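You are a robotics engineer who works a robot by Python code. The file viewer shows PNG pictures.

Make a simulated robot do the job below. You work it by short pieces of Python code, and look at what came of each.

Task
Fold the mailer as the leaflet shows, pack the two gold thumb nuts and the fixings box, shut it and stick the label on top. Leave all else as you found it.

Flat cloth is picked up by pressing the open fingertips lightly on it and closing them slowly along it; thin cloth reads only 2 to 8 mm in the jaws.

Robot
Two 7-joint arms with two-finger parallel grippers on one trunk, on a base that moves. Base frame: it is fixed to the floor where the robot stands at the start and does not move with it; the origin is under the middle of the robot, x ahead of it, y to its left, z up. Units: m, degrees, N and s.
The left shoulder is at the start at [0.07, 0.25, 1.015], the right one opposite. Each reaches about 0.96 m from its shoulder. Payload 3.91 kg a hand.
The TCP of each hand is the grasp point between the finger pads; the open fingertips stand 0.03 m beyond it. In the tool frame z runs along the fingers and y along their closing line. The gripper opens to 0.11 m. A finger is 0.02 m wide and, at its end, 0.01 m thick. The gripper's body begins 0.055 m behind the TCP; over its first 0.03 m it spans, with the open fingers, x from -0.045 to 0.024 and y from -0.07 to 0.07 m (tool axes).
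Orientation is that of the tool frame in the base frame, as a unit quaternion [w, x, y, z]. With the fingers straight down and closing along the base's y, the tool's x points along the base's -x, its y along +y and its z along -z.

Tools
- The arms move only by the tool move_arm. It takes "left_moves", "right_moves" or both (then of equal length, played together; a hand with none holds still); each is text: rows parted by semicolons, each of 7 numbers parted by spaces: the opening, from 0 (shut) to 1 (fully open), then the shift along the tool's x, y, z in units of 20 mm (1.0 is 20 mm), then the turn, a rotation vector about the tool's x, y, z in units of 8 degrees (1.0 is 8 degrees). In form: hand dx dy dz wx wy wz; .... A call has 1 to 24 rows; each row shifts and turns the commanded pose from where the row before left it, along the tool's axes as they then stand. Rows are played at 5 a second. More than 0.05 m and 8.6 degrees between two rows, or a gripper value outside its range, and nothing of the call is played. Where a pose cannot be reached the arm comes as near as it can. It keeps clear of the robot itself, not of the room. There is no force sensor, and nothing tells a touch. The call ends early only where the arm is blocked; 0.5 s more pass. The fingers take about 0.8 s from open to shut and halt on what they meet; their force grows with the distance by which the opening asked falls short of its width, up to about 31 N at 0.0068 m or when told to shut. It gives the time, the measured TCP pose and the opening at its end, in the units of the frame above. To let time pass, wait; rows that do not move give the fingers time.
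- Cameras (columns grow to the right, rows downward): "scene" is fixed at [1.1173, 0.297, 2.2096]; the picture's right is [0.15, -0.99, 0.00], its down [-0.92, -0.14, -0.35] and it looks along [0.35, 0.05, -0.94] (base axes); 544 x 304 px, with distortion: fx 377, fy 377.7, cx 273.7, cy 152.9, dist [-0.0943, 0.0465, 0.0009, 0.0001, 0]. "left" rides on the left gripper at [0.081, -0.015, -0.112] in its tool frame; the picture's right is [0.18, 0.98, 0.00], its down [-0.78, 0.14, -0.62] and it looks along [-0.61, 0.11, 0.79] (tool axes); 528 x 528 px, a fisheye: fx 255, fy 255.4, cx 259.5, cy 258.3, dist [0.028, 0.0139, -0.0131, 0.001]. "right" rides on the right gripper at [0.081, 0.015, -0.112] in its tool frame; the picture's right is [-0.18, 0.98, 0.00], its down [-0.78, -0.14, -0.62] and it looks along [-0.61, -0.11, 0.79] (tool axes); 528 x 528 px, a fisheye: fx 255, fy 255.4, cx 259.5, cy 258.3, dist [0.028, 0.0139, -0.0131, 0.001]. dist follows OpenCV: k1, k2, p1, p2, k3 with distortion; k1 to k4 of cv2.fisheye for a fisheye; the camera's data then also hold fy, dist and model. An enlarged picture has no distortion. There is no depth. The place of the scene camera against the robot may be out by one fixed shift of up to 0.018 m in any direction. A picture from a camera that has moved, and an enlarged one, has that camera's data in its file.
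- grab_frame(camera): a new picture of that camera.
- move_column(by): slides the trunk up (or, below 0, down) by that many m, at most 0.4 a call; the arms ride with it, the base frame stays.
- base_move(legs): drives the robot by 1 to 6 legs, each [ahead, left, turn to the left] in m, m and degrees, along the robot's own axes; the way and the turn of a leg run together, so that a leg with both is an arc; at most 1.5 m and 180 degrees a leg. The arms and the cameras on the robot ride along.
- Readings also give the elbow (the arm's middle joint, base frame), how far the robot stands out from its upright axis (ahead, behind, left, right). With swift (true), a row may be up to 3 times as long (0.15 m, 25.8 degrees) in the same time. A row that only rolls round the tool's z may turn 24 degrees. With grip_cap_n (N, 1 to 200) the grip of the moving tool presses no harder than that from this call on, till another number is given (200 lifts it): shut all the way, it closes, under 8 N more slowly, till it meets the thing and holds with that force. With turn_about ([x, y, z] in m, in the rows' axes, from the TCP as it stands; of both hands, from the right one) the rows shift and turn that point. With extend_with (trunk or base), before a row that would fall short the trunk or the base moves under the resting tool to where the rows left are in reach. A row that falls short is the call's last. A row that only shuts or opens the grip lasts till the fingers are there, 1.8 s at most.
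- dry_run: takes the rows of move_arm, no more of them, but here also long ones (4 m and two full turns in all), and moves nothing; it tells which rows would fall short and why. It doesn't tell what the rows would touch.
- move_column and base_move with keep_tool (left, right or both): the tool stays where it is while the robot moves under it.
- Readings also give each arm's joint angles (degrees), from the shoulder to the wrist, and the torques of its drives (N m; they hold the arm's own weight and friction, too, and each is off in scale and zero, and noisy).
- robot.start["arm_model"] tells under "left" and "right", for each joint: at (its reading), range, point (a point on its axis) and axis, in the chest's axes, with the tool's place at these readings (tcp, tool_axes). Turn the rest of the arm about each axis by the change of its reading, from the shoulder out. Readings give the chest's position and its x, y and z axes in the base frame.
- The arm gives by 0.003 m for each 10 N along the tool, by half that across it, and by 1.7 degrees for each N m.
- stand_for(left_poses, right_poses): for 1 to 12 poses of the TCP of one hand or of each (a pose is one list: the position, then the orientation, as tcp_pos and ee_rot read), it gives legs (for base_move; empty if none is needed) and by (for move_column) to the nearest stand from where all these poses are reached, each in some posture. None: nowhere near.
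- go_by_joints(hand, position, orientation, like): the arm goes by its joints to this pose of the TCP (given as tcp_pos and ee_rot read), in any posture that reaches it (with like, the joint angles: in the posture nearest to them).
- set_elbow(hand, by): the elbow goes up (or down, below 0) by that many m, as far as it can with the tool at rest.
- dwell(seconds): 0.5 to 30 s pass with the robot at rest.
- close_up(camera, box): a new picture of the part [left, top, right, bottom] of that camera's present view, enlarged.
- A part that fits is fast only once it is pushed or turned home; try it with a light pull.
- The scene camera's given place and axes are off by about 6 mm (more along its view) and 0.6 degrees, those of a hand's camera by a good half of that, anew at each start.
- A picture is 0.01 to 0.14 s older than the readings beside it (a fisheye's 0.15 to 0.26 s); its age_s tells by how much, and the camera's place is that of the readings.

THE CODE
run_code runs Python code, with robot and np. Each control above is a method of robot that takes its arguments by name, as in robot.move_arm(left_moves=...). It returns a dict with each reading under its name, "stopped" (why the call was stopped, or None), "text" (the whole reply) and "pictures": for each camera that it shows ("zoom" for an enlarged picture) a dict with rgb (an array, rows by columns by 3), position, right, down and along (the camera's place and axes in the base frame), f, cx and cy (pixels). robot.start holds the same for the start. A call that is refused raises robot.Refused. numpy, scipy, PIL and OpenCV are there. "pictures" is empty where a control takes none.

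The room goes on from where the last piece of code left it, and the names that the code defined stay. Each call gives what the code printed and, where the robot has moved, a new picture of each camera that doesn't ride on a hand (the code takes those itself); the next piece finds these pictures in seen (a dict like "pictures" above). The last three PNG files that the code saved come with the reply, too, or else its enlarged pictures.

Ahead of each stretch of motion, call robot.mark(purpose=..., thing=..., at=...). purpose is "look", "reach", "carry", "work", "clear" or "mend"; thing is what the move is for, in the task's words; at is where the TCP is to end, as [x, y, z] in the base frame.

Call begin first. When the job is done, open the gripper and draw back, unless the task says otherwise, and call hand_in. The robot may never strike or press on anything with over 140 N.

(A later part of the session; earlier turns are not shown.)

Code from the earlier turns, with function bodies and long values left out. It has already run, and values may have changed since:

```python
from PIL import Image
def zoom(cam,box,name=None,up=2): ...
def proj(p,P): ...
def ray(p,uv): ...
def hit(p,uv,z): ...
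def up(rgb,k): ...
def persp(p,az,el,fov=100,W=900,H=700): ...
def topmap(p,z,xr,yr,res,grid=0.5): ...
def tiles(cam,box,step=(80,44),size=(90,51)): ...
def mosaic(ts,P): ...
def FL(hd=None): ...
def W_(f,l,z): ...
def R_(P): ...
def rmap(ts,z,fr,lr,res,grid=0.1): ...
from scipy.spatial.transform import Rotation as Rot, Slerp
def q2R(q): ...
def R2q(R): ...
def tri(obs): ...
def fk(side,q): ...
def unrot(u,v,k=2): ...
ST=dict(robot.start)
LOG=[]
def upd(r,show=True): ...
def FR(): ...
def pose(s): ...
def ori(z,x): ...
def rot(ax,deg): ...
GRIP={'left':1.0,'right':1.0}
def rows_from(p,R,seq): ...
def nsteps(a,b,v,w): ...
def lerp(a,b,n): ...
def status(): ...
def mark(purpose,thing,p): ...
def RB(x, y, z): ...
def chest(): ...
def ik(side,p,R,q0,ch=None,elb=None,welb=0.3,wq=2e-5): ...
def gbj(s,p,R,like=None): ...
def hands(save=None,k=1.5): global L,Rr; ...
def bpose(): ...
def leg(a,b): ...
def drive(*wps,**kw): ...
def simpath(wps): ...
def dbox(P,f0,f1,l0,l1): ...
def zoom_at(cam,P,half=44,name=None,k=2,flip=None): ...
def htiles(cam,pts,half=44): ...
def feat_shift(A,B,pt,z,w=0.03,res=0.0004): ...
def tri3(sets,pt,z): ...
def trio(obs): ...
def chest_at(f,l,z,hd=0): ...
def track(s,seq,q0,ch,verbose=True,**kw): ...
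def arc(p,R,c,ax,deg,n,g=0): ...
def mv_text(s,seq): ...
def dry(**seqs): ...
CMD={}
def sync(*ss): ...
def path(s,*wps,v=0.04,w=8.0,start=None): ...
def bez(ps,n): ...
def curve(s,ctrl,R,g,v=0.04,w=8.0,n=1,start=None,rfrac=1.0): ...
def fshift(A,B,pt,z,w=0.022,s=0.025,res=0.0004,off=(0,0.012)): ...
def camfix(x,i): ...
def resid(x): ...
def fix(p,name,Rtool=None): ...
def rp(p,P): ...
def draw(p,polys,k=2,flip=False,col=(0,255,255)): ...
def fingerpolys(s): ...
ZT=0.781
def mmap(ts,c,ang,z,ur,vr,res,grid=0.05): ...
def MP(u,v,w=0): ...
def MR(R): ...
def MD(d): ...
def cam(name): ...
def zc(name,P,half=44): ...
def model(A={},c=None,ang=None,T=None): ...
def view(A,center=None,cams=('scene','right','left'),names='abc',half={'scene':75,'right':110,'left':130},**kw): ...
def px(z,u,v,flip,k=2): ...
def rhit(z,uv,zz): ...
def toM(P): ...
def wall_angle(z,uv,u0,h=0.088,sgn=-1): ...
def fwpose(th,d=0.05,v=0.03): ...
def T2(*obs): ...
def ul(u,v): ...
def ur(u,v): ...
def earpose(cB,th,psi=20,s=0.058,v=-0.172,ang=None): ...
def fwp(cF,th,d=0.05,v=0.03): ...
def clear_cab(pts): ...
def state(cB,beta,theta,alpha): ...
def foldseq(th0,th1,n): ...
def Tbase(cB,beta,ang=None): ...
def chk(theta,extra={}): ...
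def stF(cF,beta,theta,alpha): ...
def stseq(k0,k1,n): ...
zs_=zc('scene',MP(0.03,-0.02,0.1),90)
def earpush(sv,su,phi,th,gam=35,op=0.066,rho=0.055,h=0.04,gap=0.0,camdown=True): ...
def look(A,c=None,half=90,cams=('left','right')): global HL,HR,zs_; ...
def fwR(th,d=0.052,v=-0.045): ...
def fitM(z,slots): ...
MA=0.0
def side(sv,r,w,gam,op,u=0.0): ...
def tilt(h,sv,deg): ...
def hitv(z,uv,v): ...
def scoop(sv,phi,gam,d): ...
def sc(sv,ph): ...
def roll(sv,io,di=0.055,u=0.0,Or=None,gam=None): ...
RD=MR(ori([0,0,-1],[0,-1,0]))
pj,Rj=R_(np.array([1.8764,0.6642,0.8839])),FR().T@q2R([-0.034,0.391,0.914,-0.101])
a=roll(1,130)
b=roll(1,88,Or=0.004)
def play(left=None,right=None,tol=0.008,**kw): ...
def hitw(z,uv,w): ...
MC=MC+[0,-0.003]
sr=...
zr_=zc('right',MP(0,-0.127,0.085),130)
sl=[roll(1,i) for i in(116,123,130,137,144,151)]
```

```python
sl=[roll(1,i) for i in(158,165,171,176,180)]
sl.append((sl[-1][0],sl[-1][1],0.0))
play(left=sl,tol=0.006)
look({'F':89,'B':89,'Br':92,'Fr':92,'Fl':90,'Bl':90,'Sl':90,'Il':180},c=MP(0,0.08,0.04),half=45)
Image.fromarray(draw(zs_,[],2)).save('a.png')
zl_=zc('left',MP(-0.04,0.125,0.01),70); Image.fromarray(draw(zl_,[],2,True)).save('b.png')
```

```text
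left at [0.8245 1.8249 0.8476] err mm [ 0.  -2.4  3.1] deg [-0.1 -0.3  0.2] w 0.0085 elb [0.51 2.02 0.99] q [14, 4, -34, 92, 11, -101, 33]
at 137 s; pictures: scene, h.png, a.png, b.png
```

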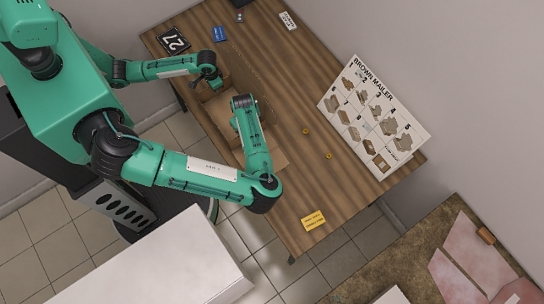

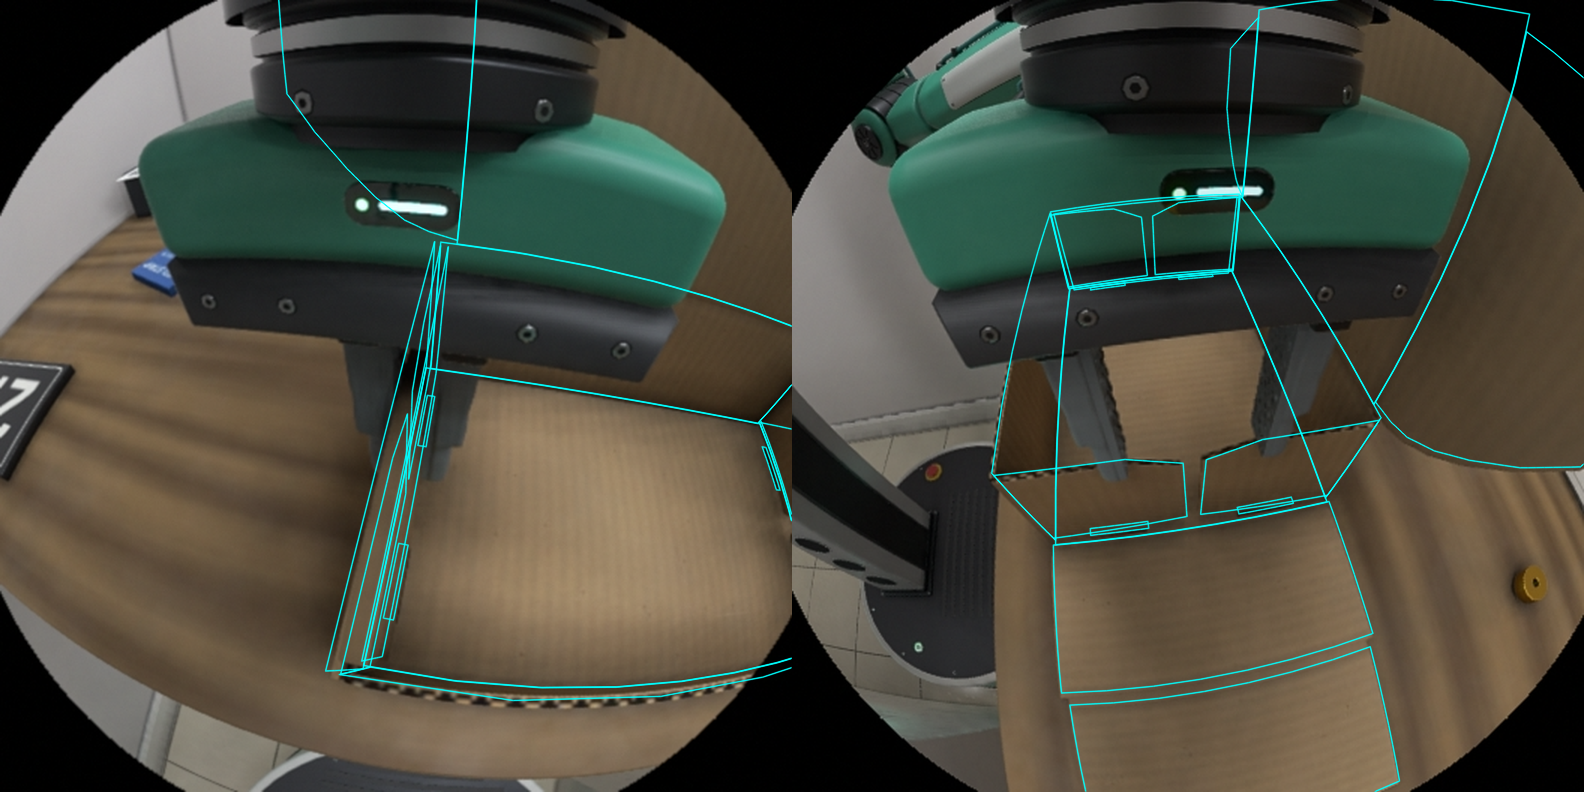

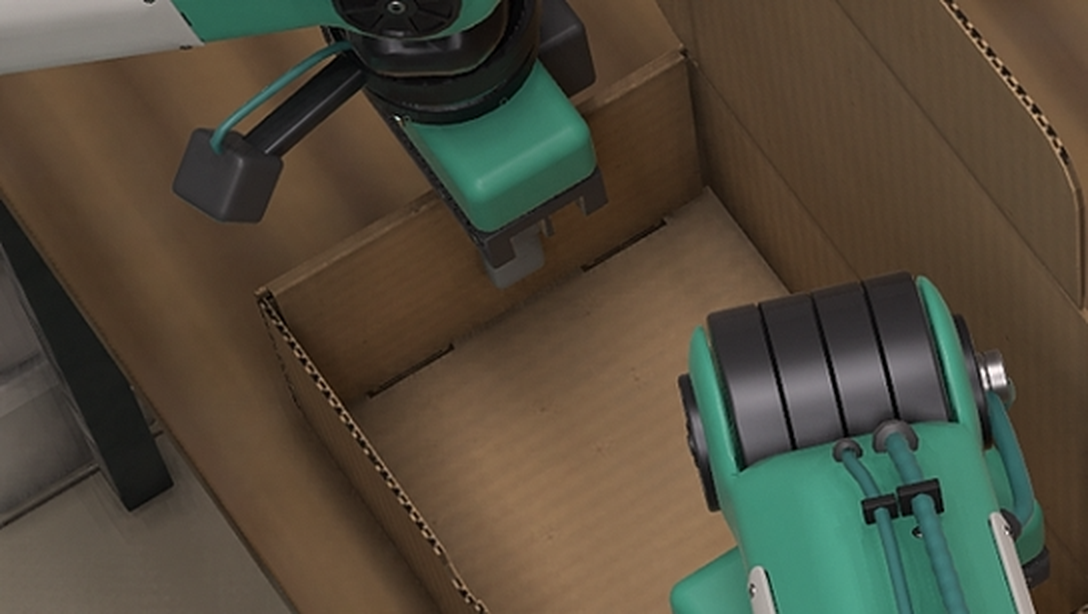

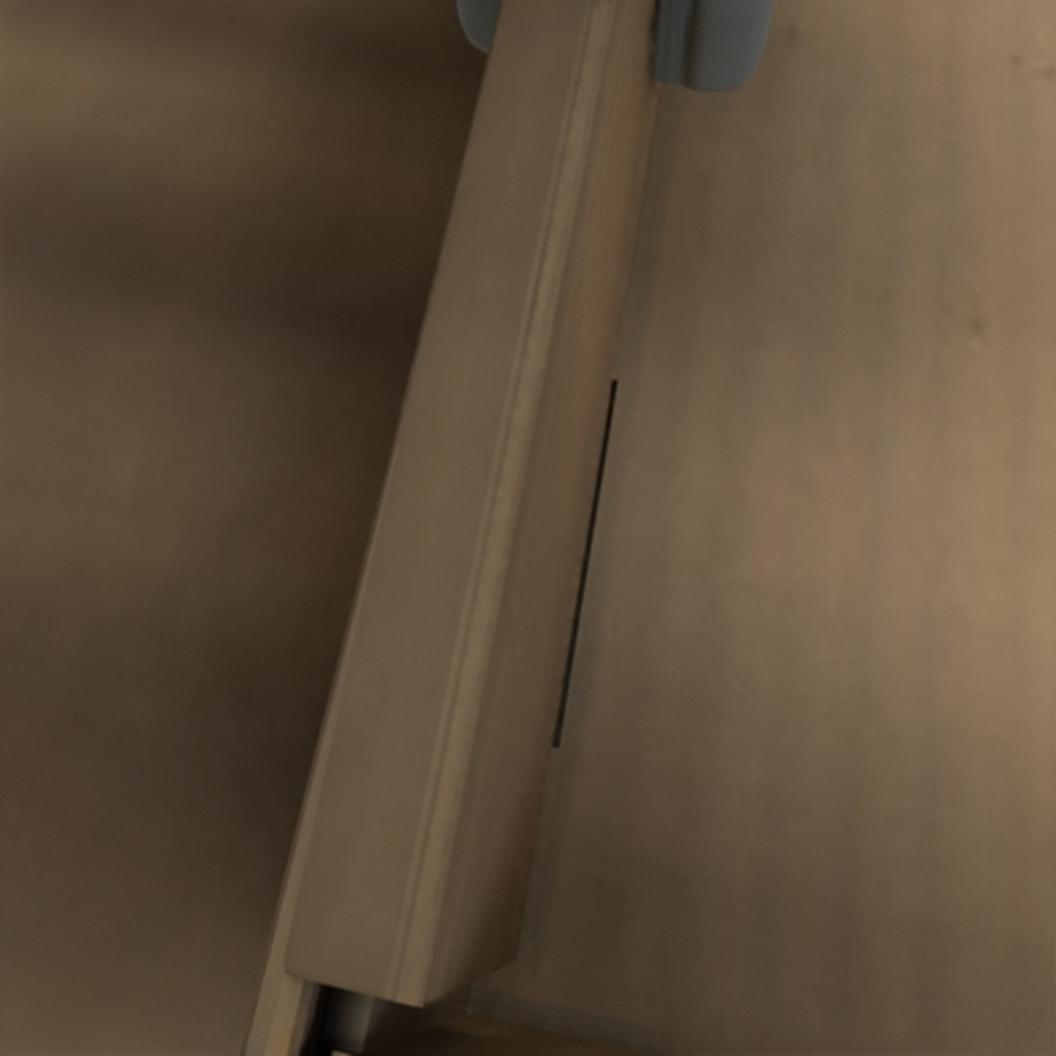

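```python
mark('work','mailer left side wall (try the lock)',CMD['left'][0])
play(left=[(*CMD['left'][:2],0.33)])
zs_=zc('scene',MP(0,0.08,0.04),45); Image.fromarray(draw(zs_,[],2)).save('a.png')
zl_=zc('left',MP(-0.03,0.125,0.02),90); Image.fromarray(draw(zl_,[],2,True)).save('b.png')
```

```text
left at [0.8236 1.8279 0.8444] err mm [-0.9  0.6 -0.1] deg [-0.1 -0.2  0.2] w 0.0366 elb [0.51 2.02 0.98] q [14, 4, -34, 92, 12, -101, 33]
at 139 s; pictures: scene, a.png, b.png
```

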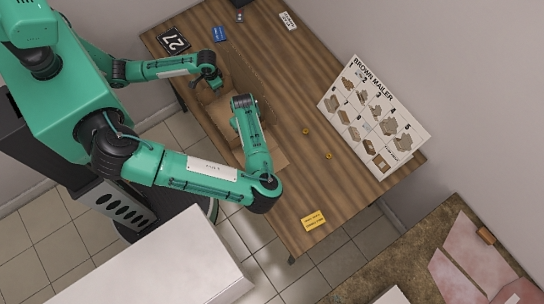

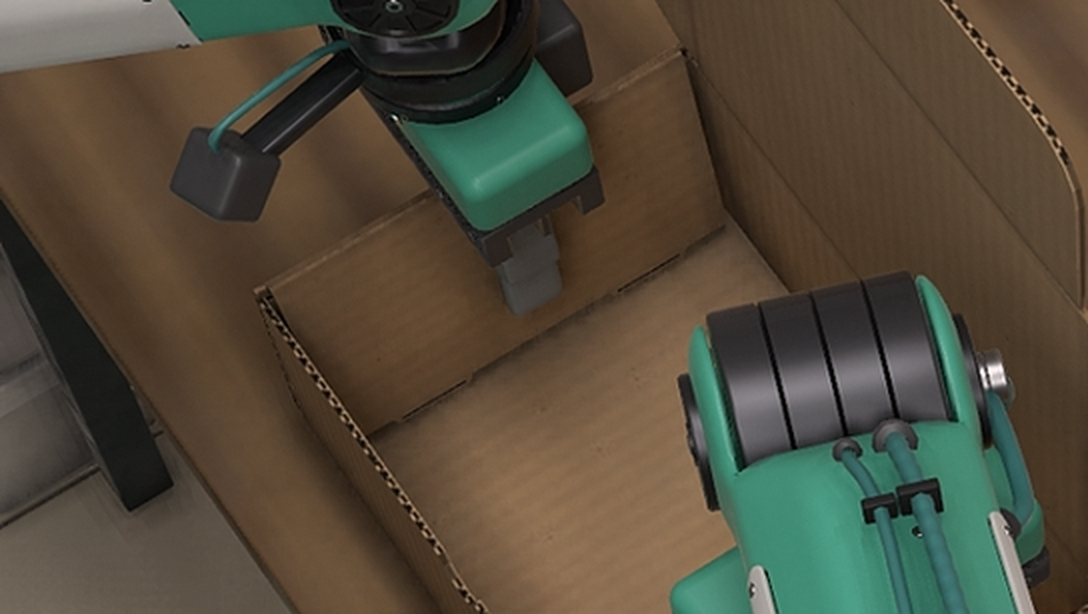

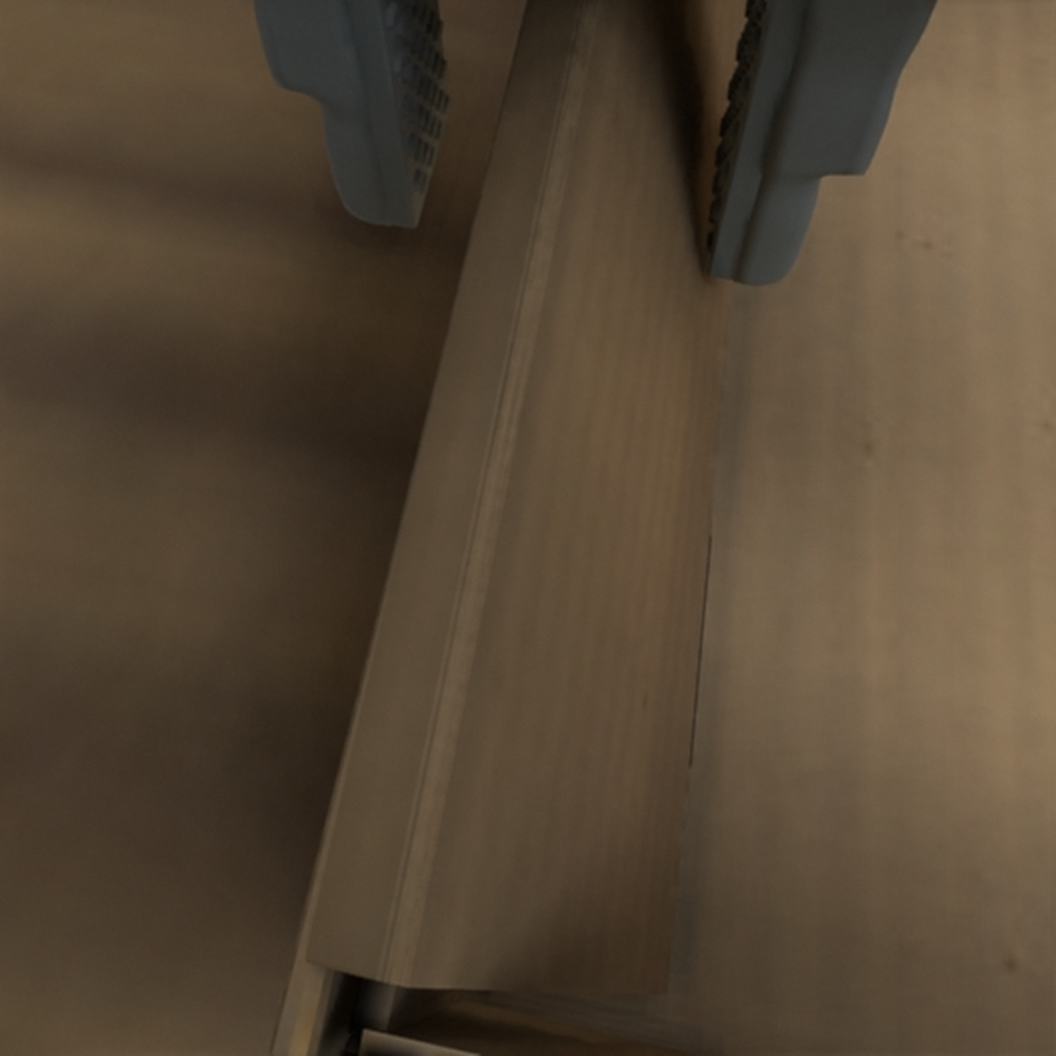

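```python
def hitu(z,uv,u):
    c=toM(R_(z['position'])); d=rot('z',-MA)@R_(ray(z,uv)); return c+d*(u-c[0])/d[0]
for n,uv,u in[('spine outer',(308,962),-0.084),('spine inner',(385,982),-0.084),('inner top',(405,987),-0.084),('inner bottom',(668,992),-0.081)]:
    print(n,hitu(zl_,px(zl_,*uv,True),u).round(4))
z2=zc('left',MP(-0.087,0.13,0.088),40); Image.fromarray(draw(z2,list(model({'F':89,'B':89,'Fl':90,'Bl':90,'Sl':90,'Il':170}).values()),2,True)).save('b.png')
z3=zc('scene',MP(-0.05,0.12,0.04),45); Image.fromarray(draw(z3,list(model({'F':89,'B':89,'Fl':90,'Bl':90,'Sl':90,'Il':168}).values()),2)).save('a.png')
```

```text
spine outer [-0.084   0.1274  0.1182]
spine inner [-0.084   0.1243  0.1209]
inner top [-0.084   0.1236  0.1213]
inner bottom [-0.081   0.1043 -0.0045]
at 139 s; pictures: b.png, a.png
```

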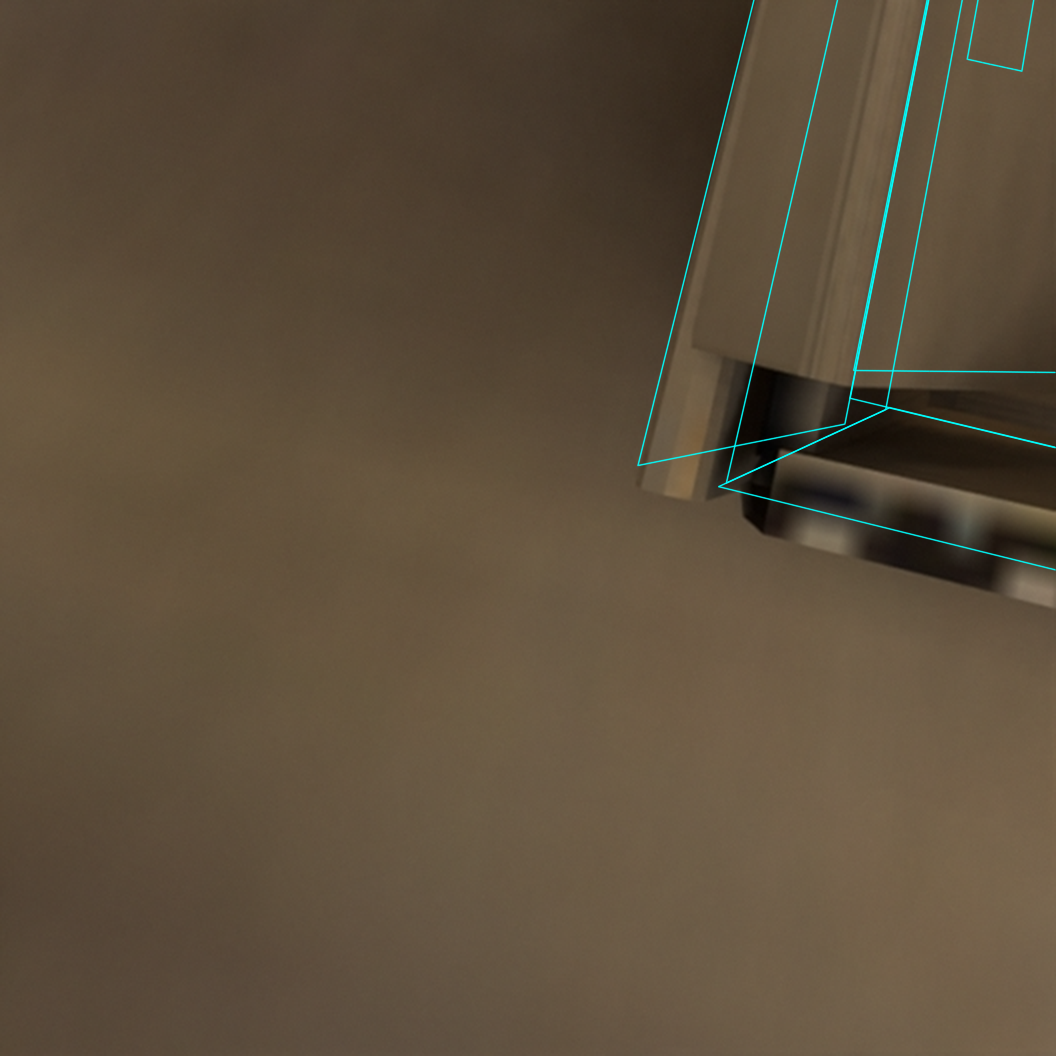

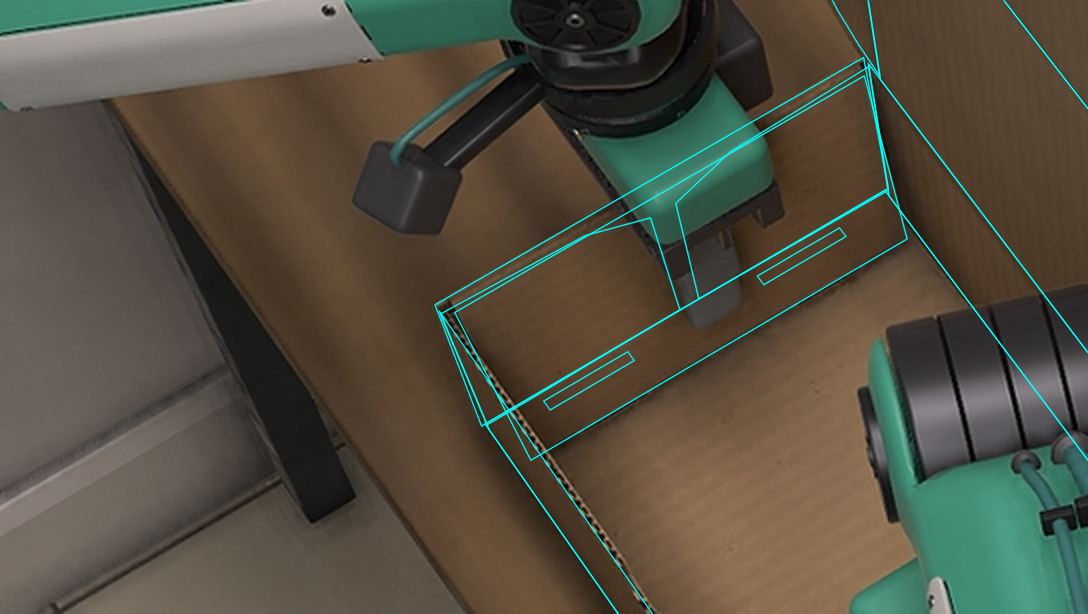

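```python
RS0=MR(ori([0,0,-1],[-1,0,0]))
sl=[(MP(0,0.1295,w),RS0,op/0.11) for w,op in[(0.058,.026),(0.052,.016),(0.046,.0095),(0.041,.0095),(0.037,.0095),(0.034,.0095)]]
mark('work','mailer left side wall (press the tabs home)',sl[-1][0])
play(left=sl,tol=0.01)
print(toM(pose('left')[0]),ST['left_joint torques'])
z2=zc('left',MP(-0.087,0.13,0.088),40); Image.fromarray(draw(z2,[],2,True)).save('b.png')
z3=zc('scene',MP(-0.03,0.12,0.04),45); Image.fromarray(draw(z3,[],2)).save('a.png')
```

```text
left at [0.8235 1.8278 0.8191] err mm [-1.   0.5  2.6] deg [-0.3 -0.2 -0.1] w 0.0108 elb [0.51 2.02 0.98] q [14, 4, -34, 89, 11, -97, 32]
[-0.00095797  0.13001438  0.0366    ] [11.78, -0.25, 3.77, 6.32, -0.74, -0.57, 0.35]
at 140 s; pictures: scene, b.png, a.png
```

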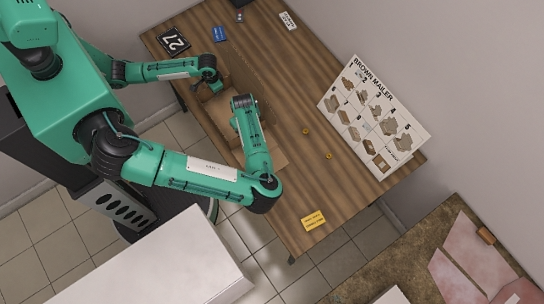

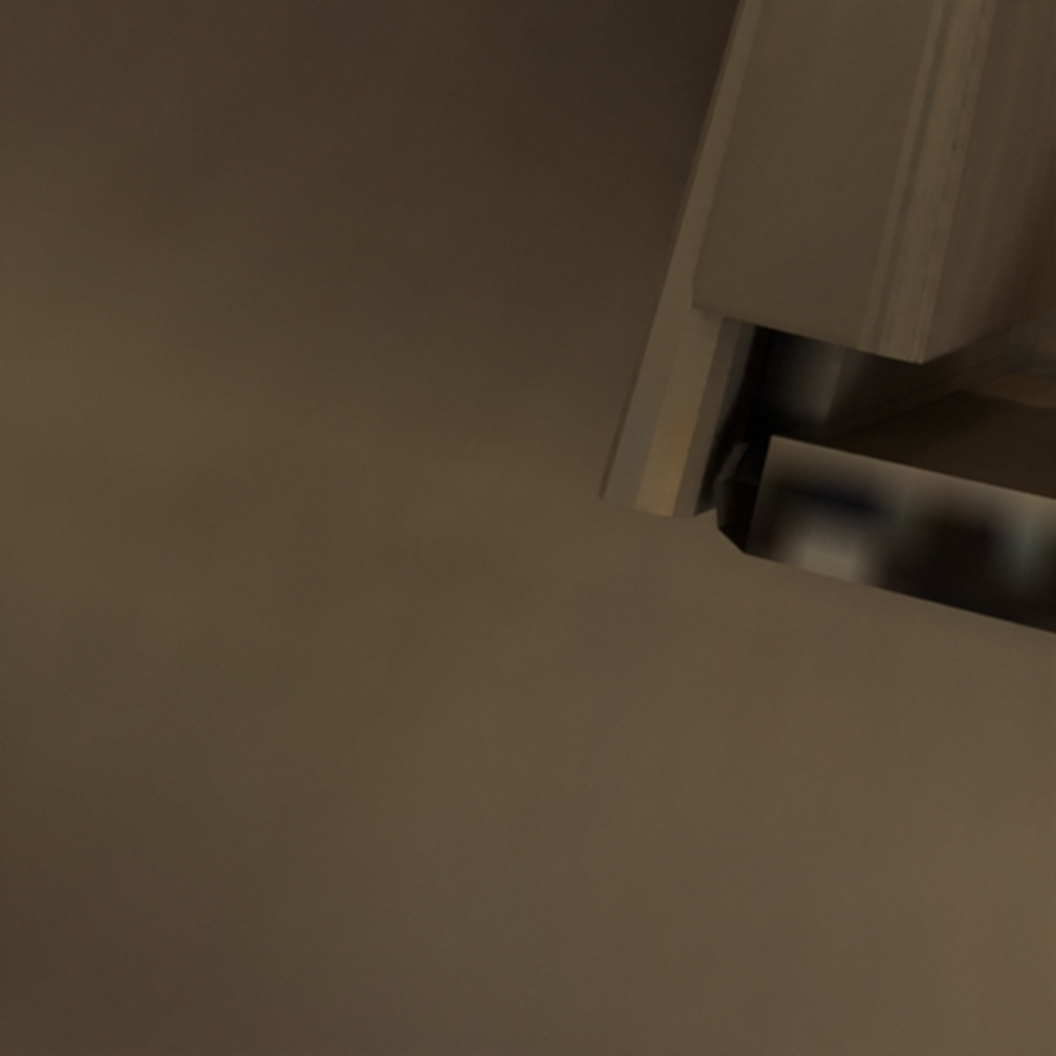

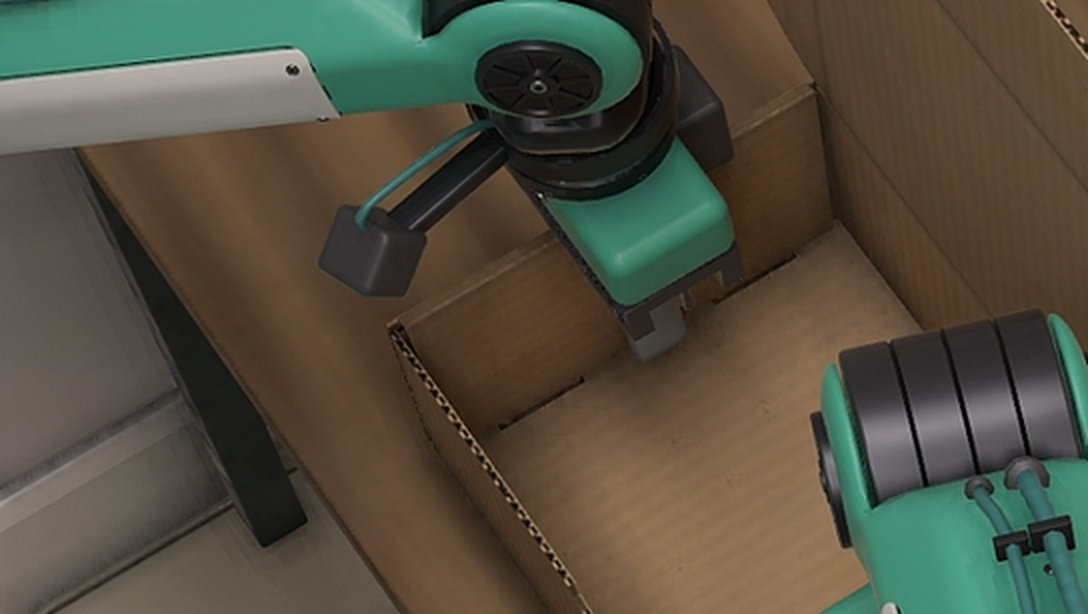

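```python
play(left=[(MP(0,0.1295,0.032),RS0,0.0095/0.11),(MP(0,0.1295,0.030),RS0,0.0095/0.11)],tol=0.012)
print(toM(pose('left')[0]),ST['left_joint torques'])
z2=zc('left',MP(-0.087,0.13,0.088),40); Image.fromarray(draw(z2,[],2,True)).save('c.png')
play(left=[(MP(0,0.1295,0.034),RS0,0.02/0.11),(MP(0,0.1295,0.045),RS0,0.033/0.11)])
z2=zc('left',MP(-0.05,0.125,0.04),90); Image.fromarray(draw(z2,[],2,True)).save('b.png')
z3=zc('scene',MP(-0.03,0.12,0.04),45); Image.fromarray(draw(z3,[],2)).save('a.png')
```

```text
left at [0.8248 1.8275 0.8177] err mm [0.3 0.2 5.2] deg [-0.2 -0.2 -0.1] w 0.0106 elb [0.51 2.02 0.98] q [14, 4, -34, 88, 11, -97, 32]
[0.0002501  0.12968186 0.0352    ] [11.34, -0.17, 3.57, 5.55, -0.78, 0.3, 0.31]
  left at [0.8231 1.8278 0.8286] err mm [-1.4  0.5  1.1] deg [-0.3 -0.2 -0.1] w 0.0333 elb [0.51 2.02 0.98] q [14, 4, -34, 90, 11, -98, 32]
at 142 s; pictures: scene, c.png, b.png, a.png
```

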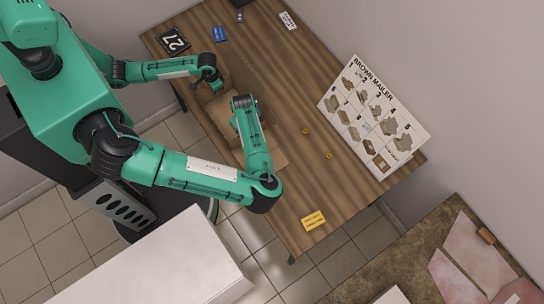

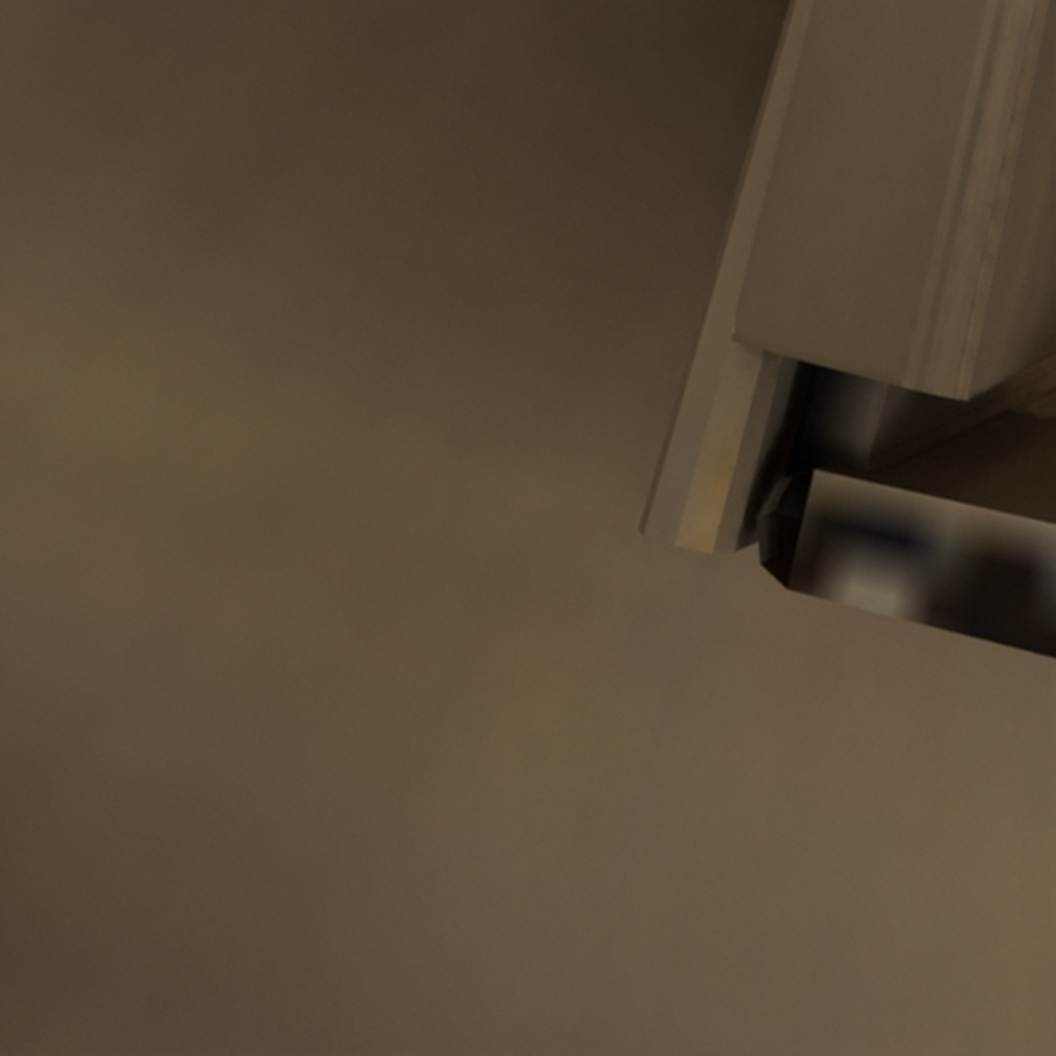

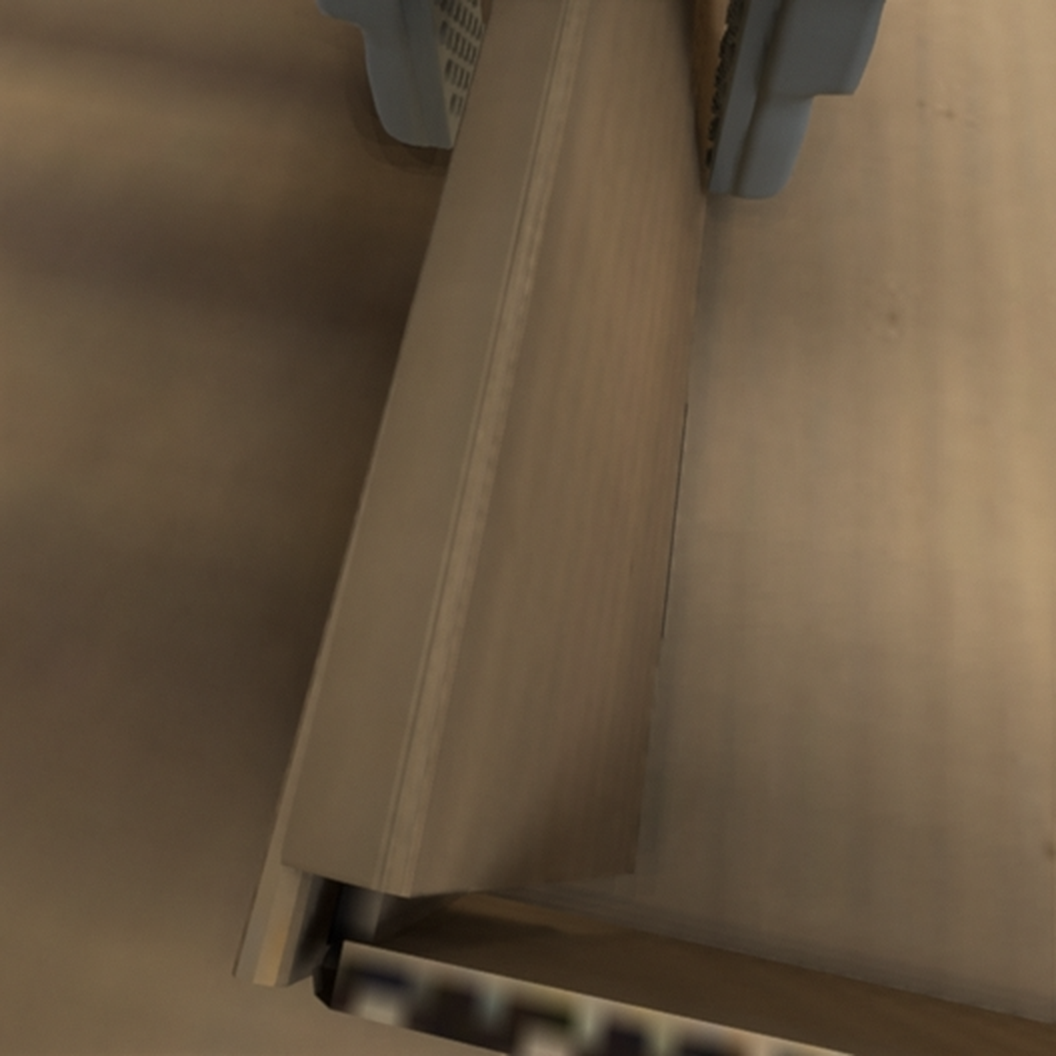

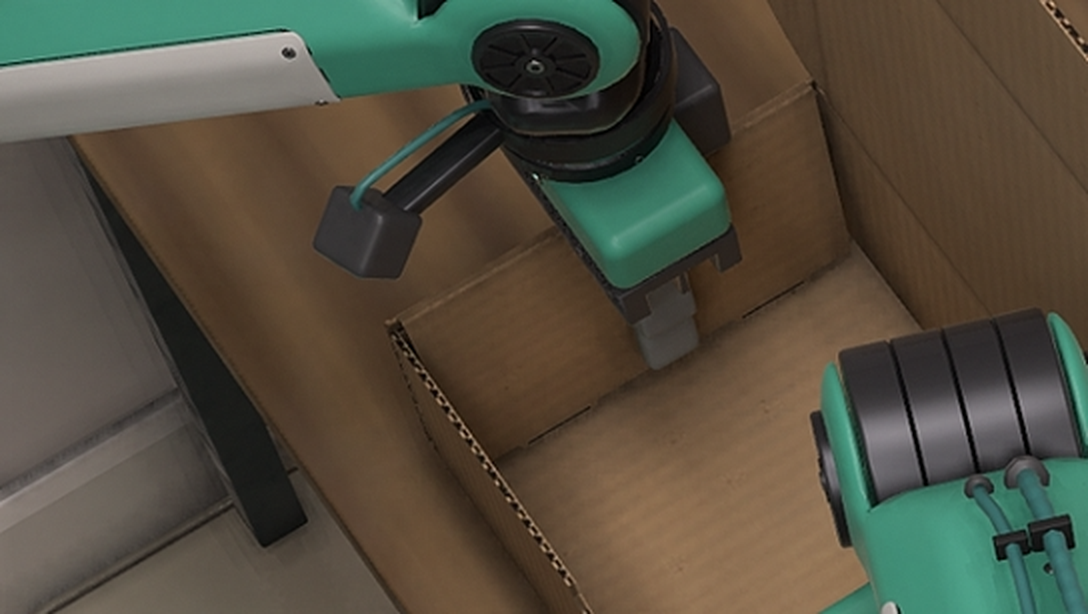

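```python
sl=[(MP(0,0.1295,w),RS0,op/0.11) for w,op in[(0.040,.022),(0.035,.013),(0.032,.013),(0.032,0),(0.032,0),(0.0295,0),(0.0295,0)]]
play(left=sl,tol=0.012)
print(toM(pose('left')[0]),ST['left_joint torques'])
z2=zc('left',MP(-0.046,0.125,0.0),44); Image.fromarray(draw(z2,[],2,True)).save('b.png')
z3=zc('scene',MP(0.0,0.12,0.03),45); up(z3['rgb'][60:240,130:450],4).save('a.png')
```

```text
left at [0.8256 1.8281 0.8183] err mm [1.1 0.8 6.3] deg [ 0.2 -0.2  0.1] w 0.0085 elb [0.51 2.02 0.98] q [14, 4, -34, 88, 11, -97, 32]
[0.00108863 0.13026227 0.0358    ] [9.58, -0.65, 2.06, 3.43, -0.33, 0.44, 0.38]
at 144 s; pictures: scene, b.png, a.png
```

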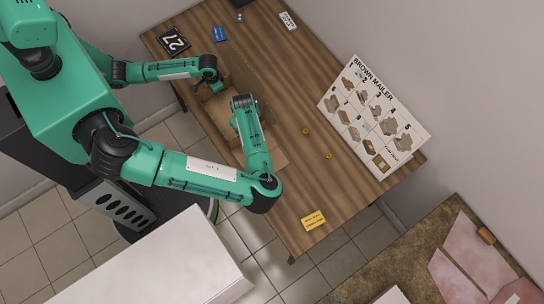

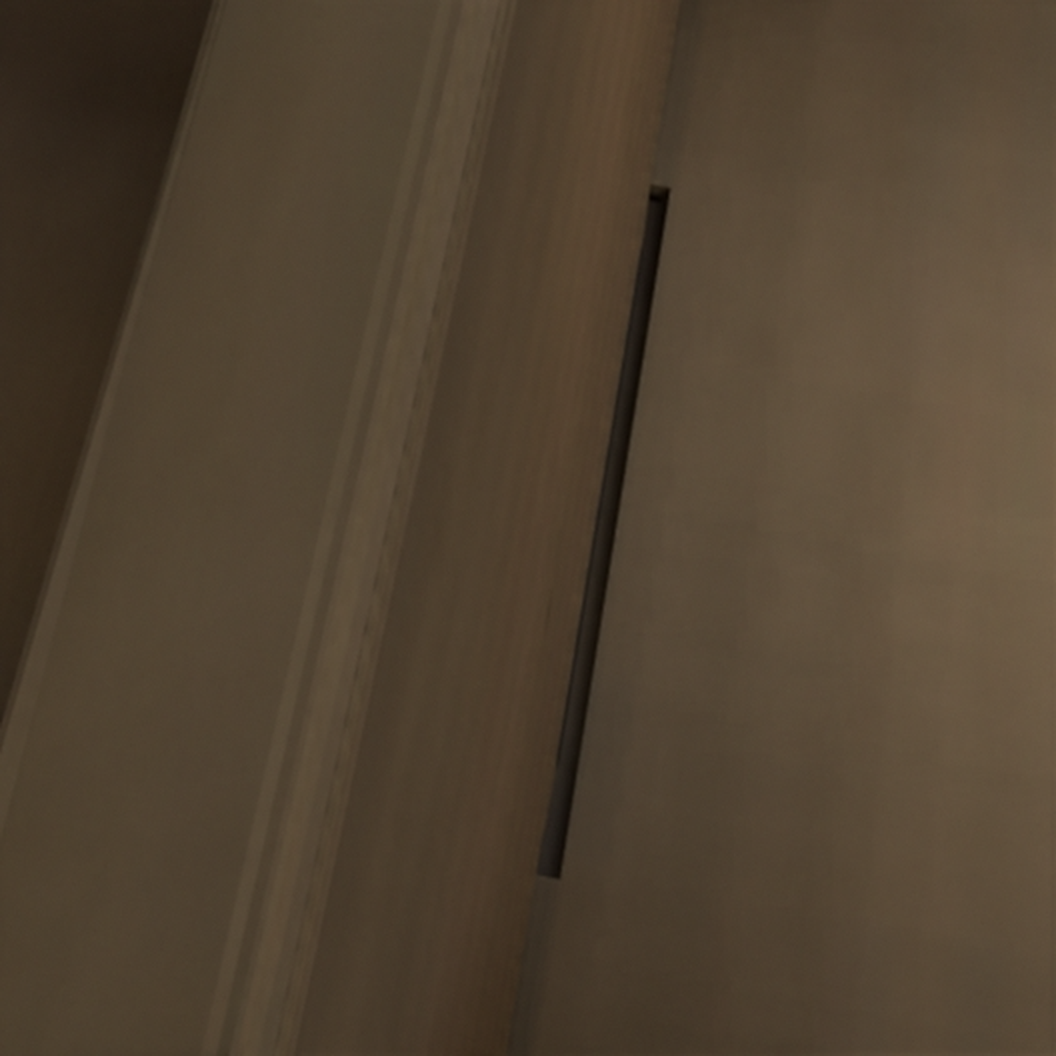

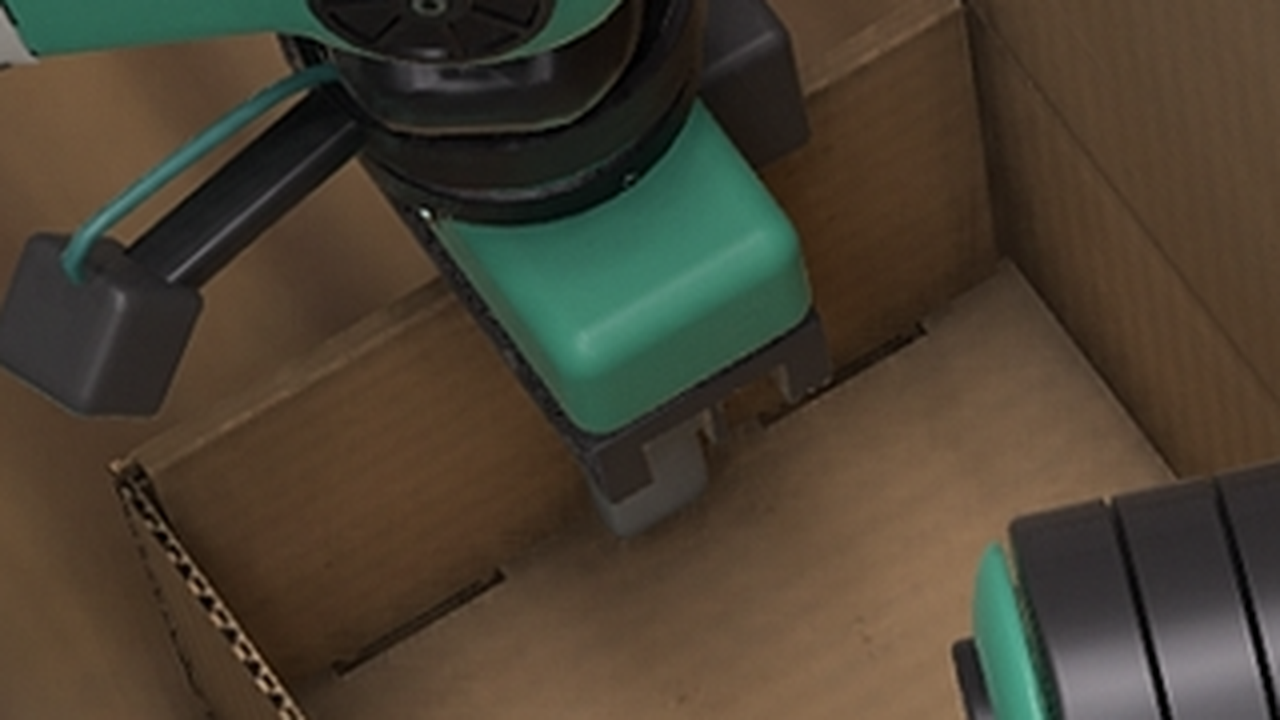

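```python
play(left=[(MP(0,0.1295,0.0295),RS0,0.026/0.11)],tol=0.012)
z2=zc('left',MP(-0.046,0.12,0.0),50); Image.fromarray(draw(z2,[],2,True)).save('b.png')
z3=zc('scene',MP(0.0,0.12,0.03),45); up(z3['rgb'][60:240,130:450],4).save('a.png')
print(toM(pose('left')[0]),ST['left_joint torques'])
```

```text
left at [0.8249 1.8269 0.8178] err mm [ 0.4 -0.4  5.8] deg [ 0.  -0.1  0.1] w 0.0257 elb [0.51 2.02 0.98] q [14, 4, -34, 88, 11, -97, 32]
[0.00040137 0.12911873 0.0353    ] [9.46, -0.56, 3.14, 5.2, -0.36, 0.58, 0.33]
at 144 s; pictures: scene, b.png, a.png
```

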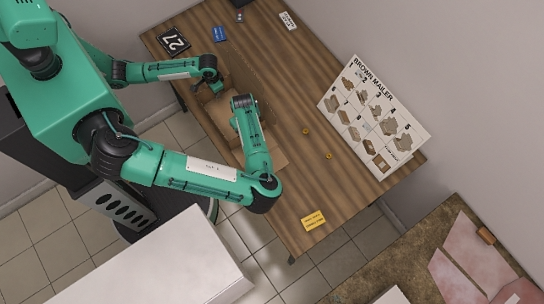

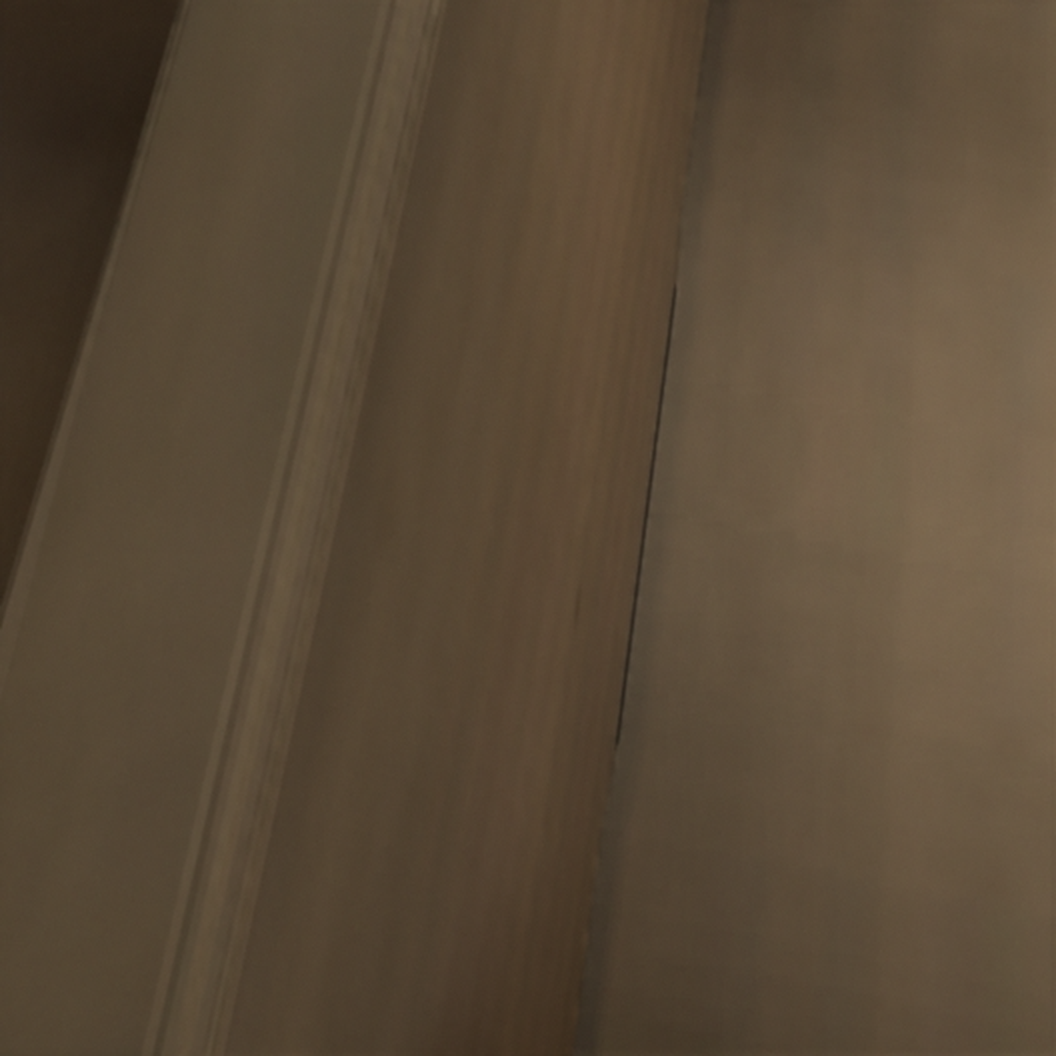

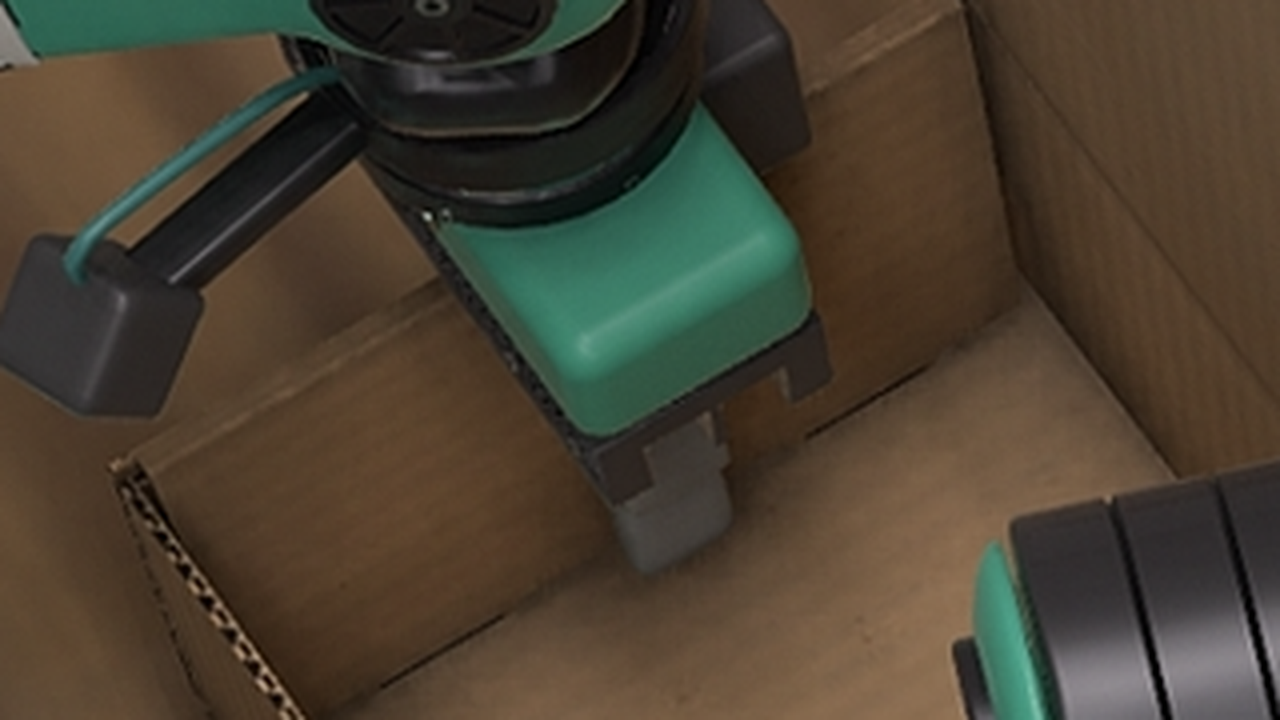

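```python
p,R,g=CMD['right']; c=p+R[:,2]*0.032
sr=arc(p,R,c,MD([1,0,0]),21,3,g)
mark('look','mailer left side wall tabs',sr[-1][0])
play(right=sr)
za=zc('right',MP(-0.02,0.12,0.02),44); up(np.rot90(za['rgb'],2).copy(),2.5).save('b.png')
Image.fromarray(draw(cam('right'),[],2,True)).save('h.png')
```

```text
right at [0.8242 1.5583 0.8925] err mm [-0.3 -0.   3.1] deg [ 0.1 -0.2  0.1] w 0.0557 elb [0.64 1.2  1.21] q [54, 53, -90, 105, 73, -51, -36]
at 145 s; pictures: scene, b.png, h.png
```

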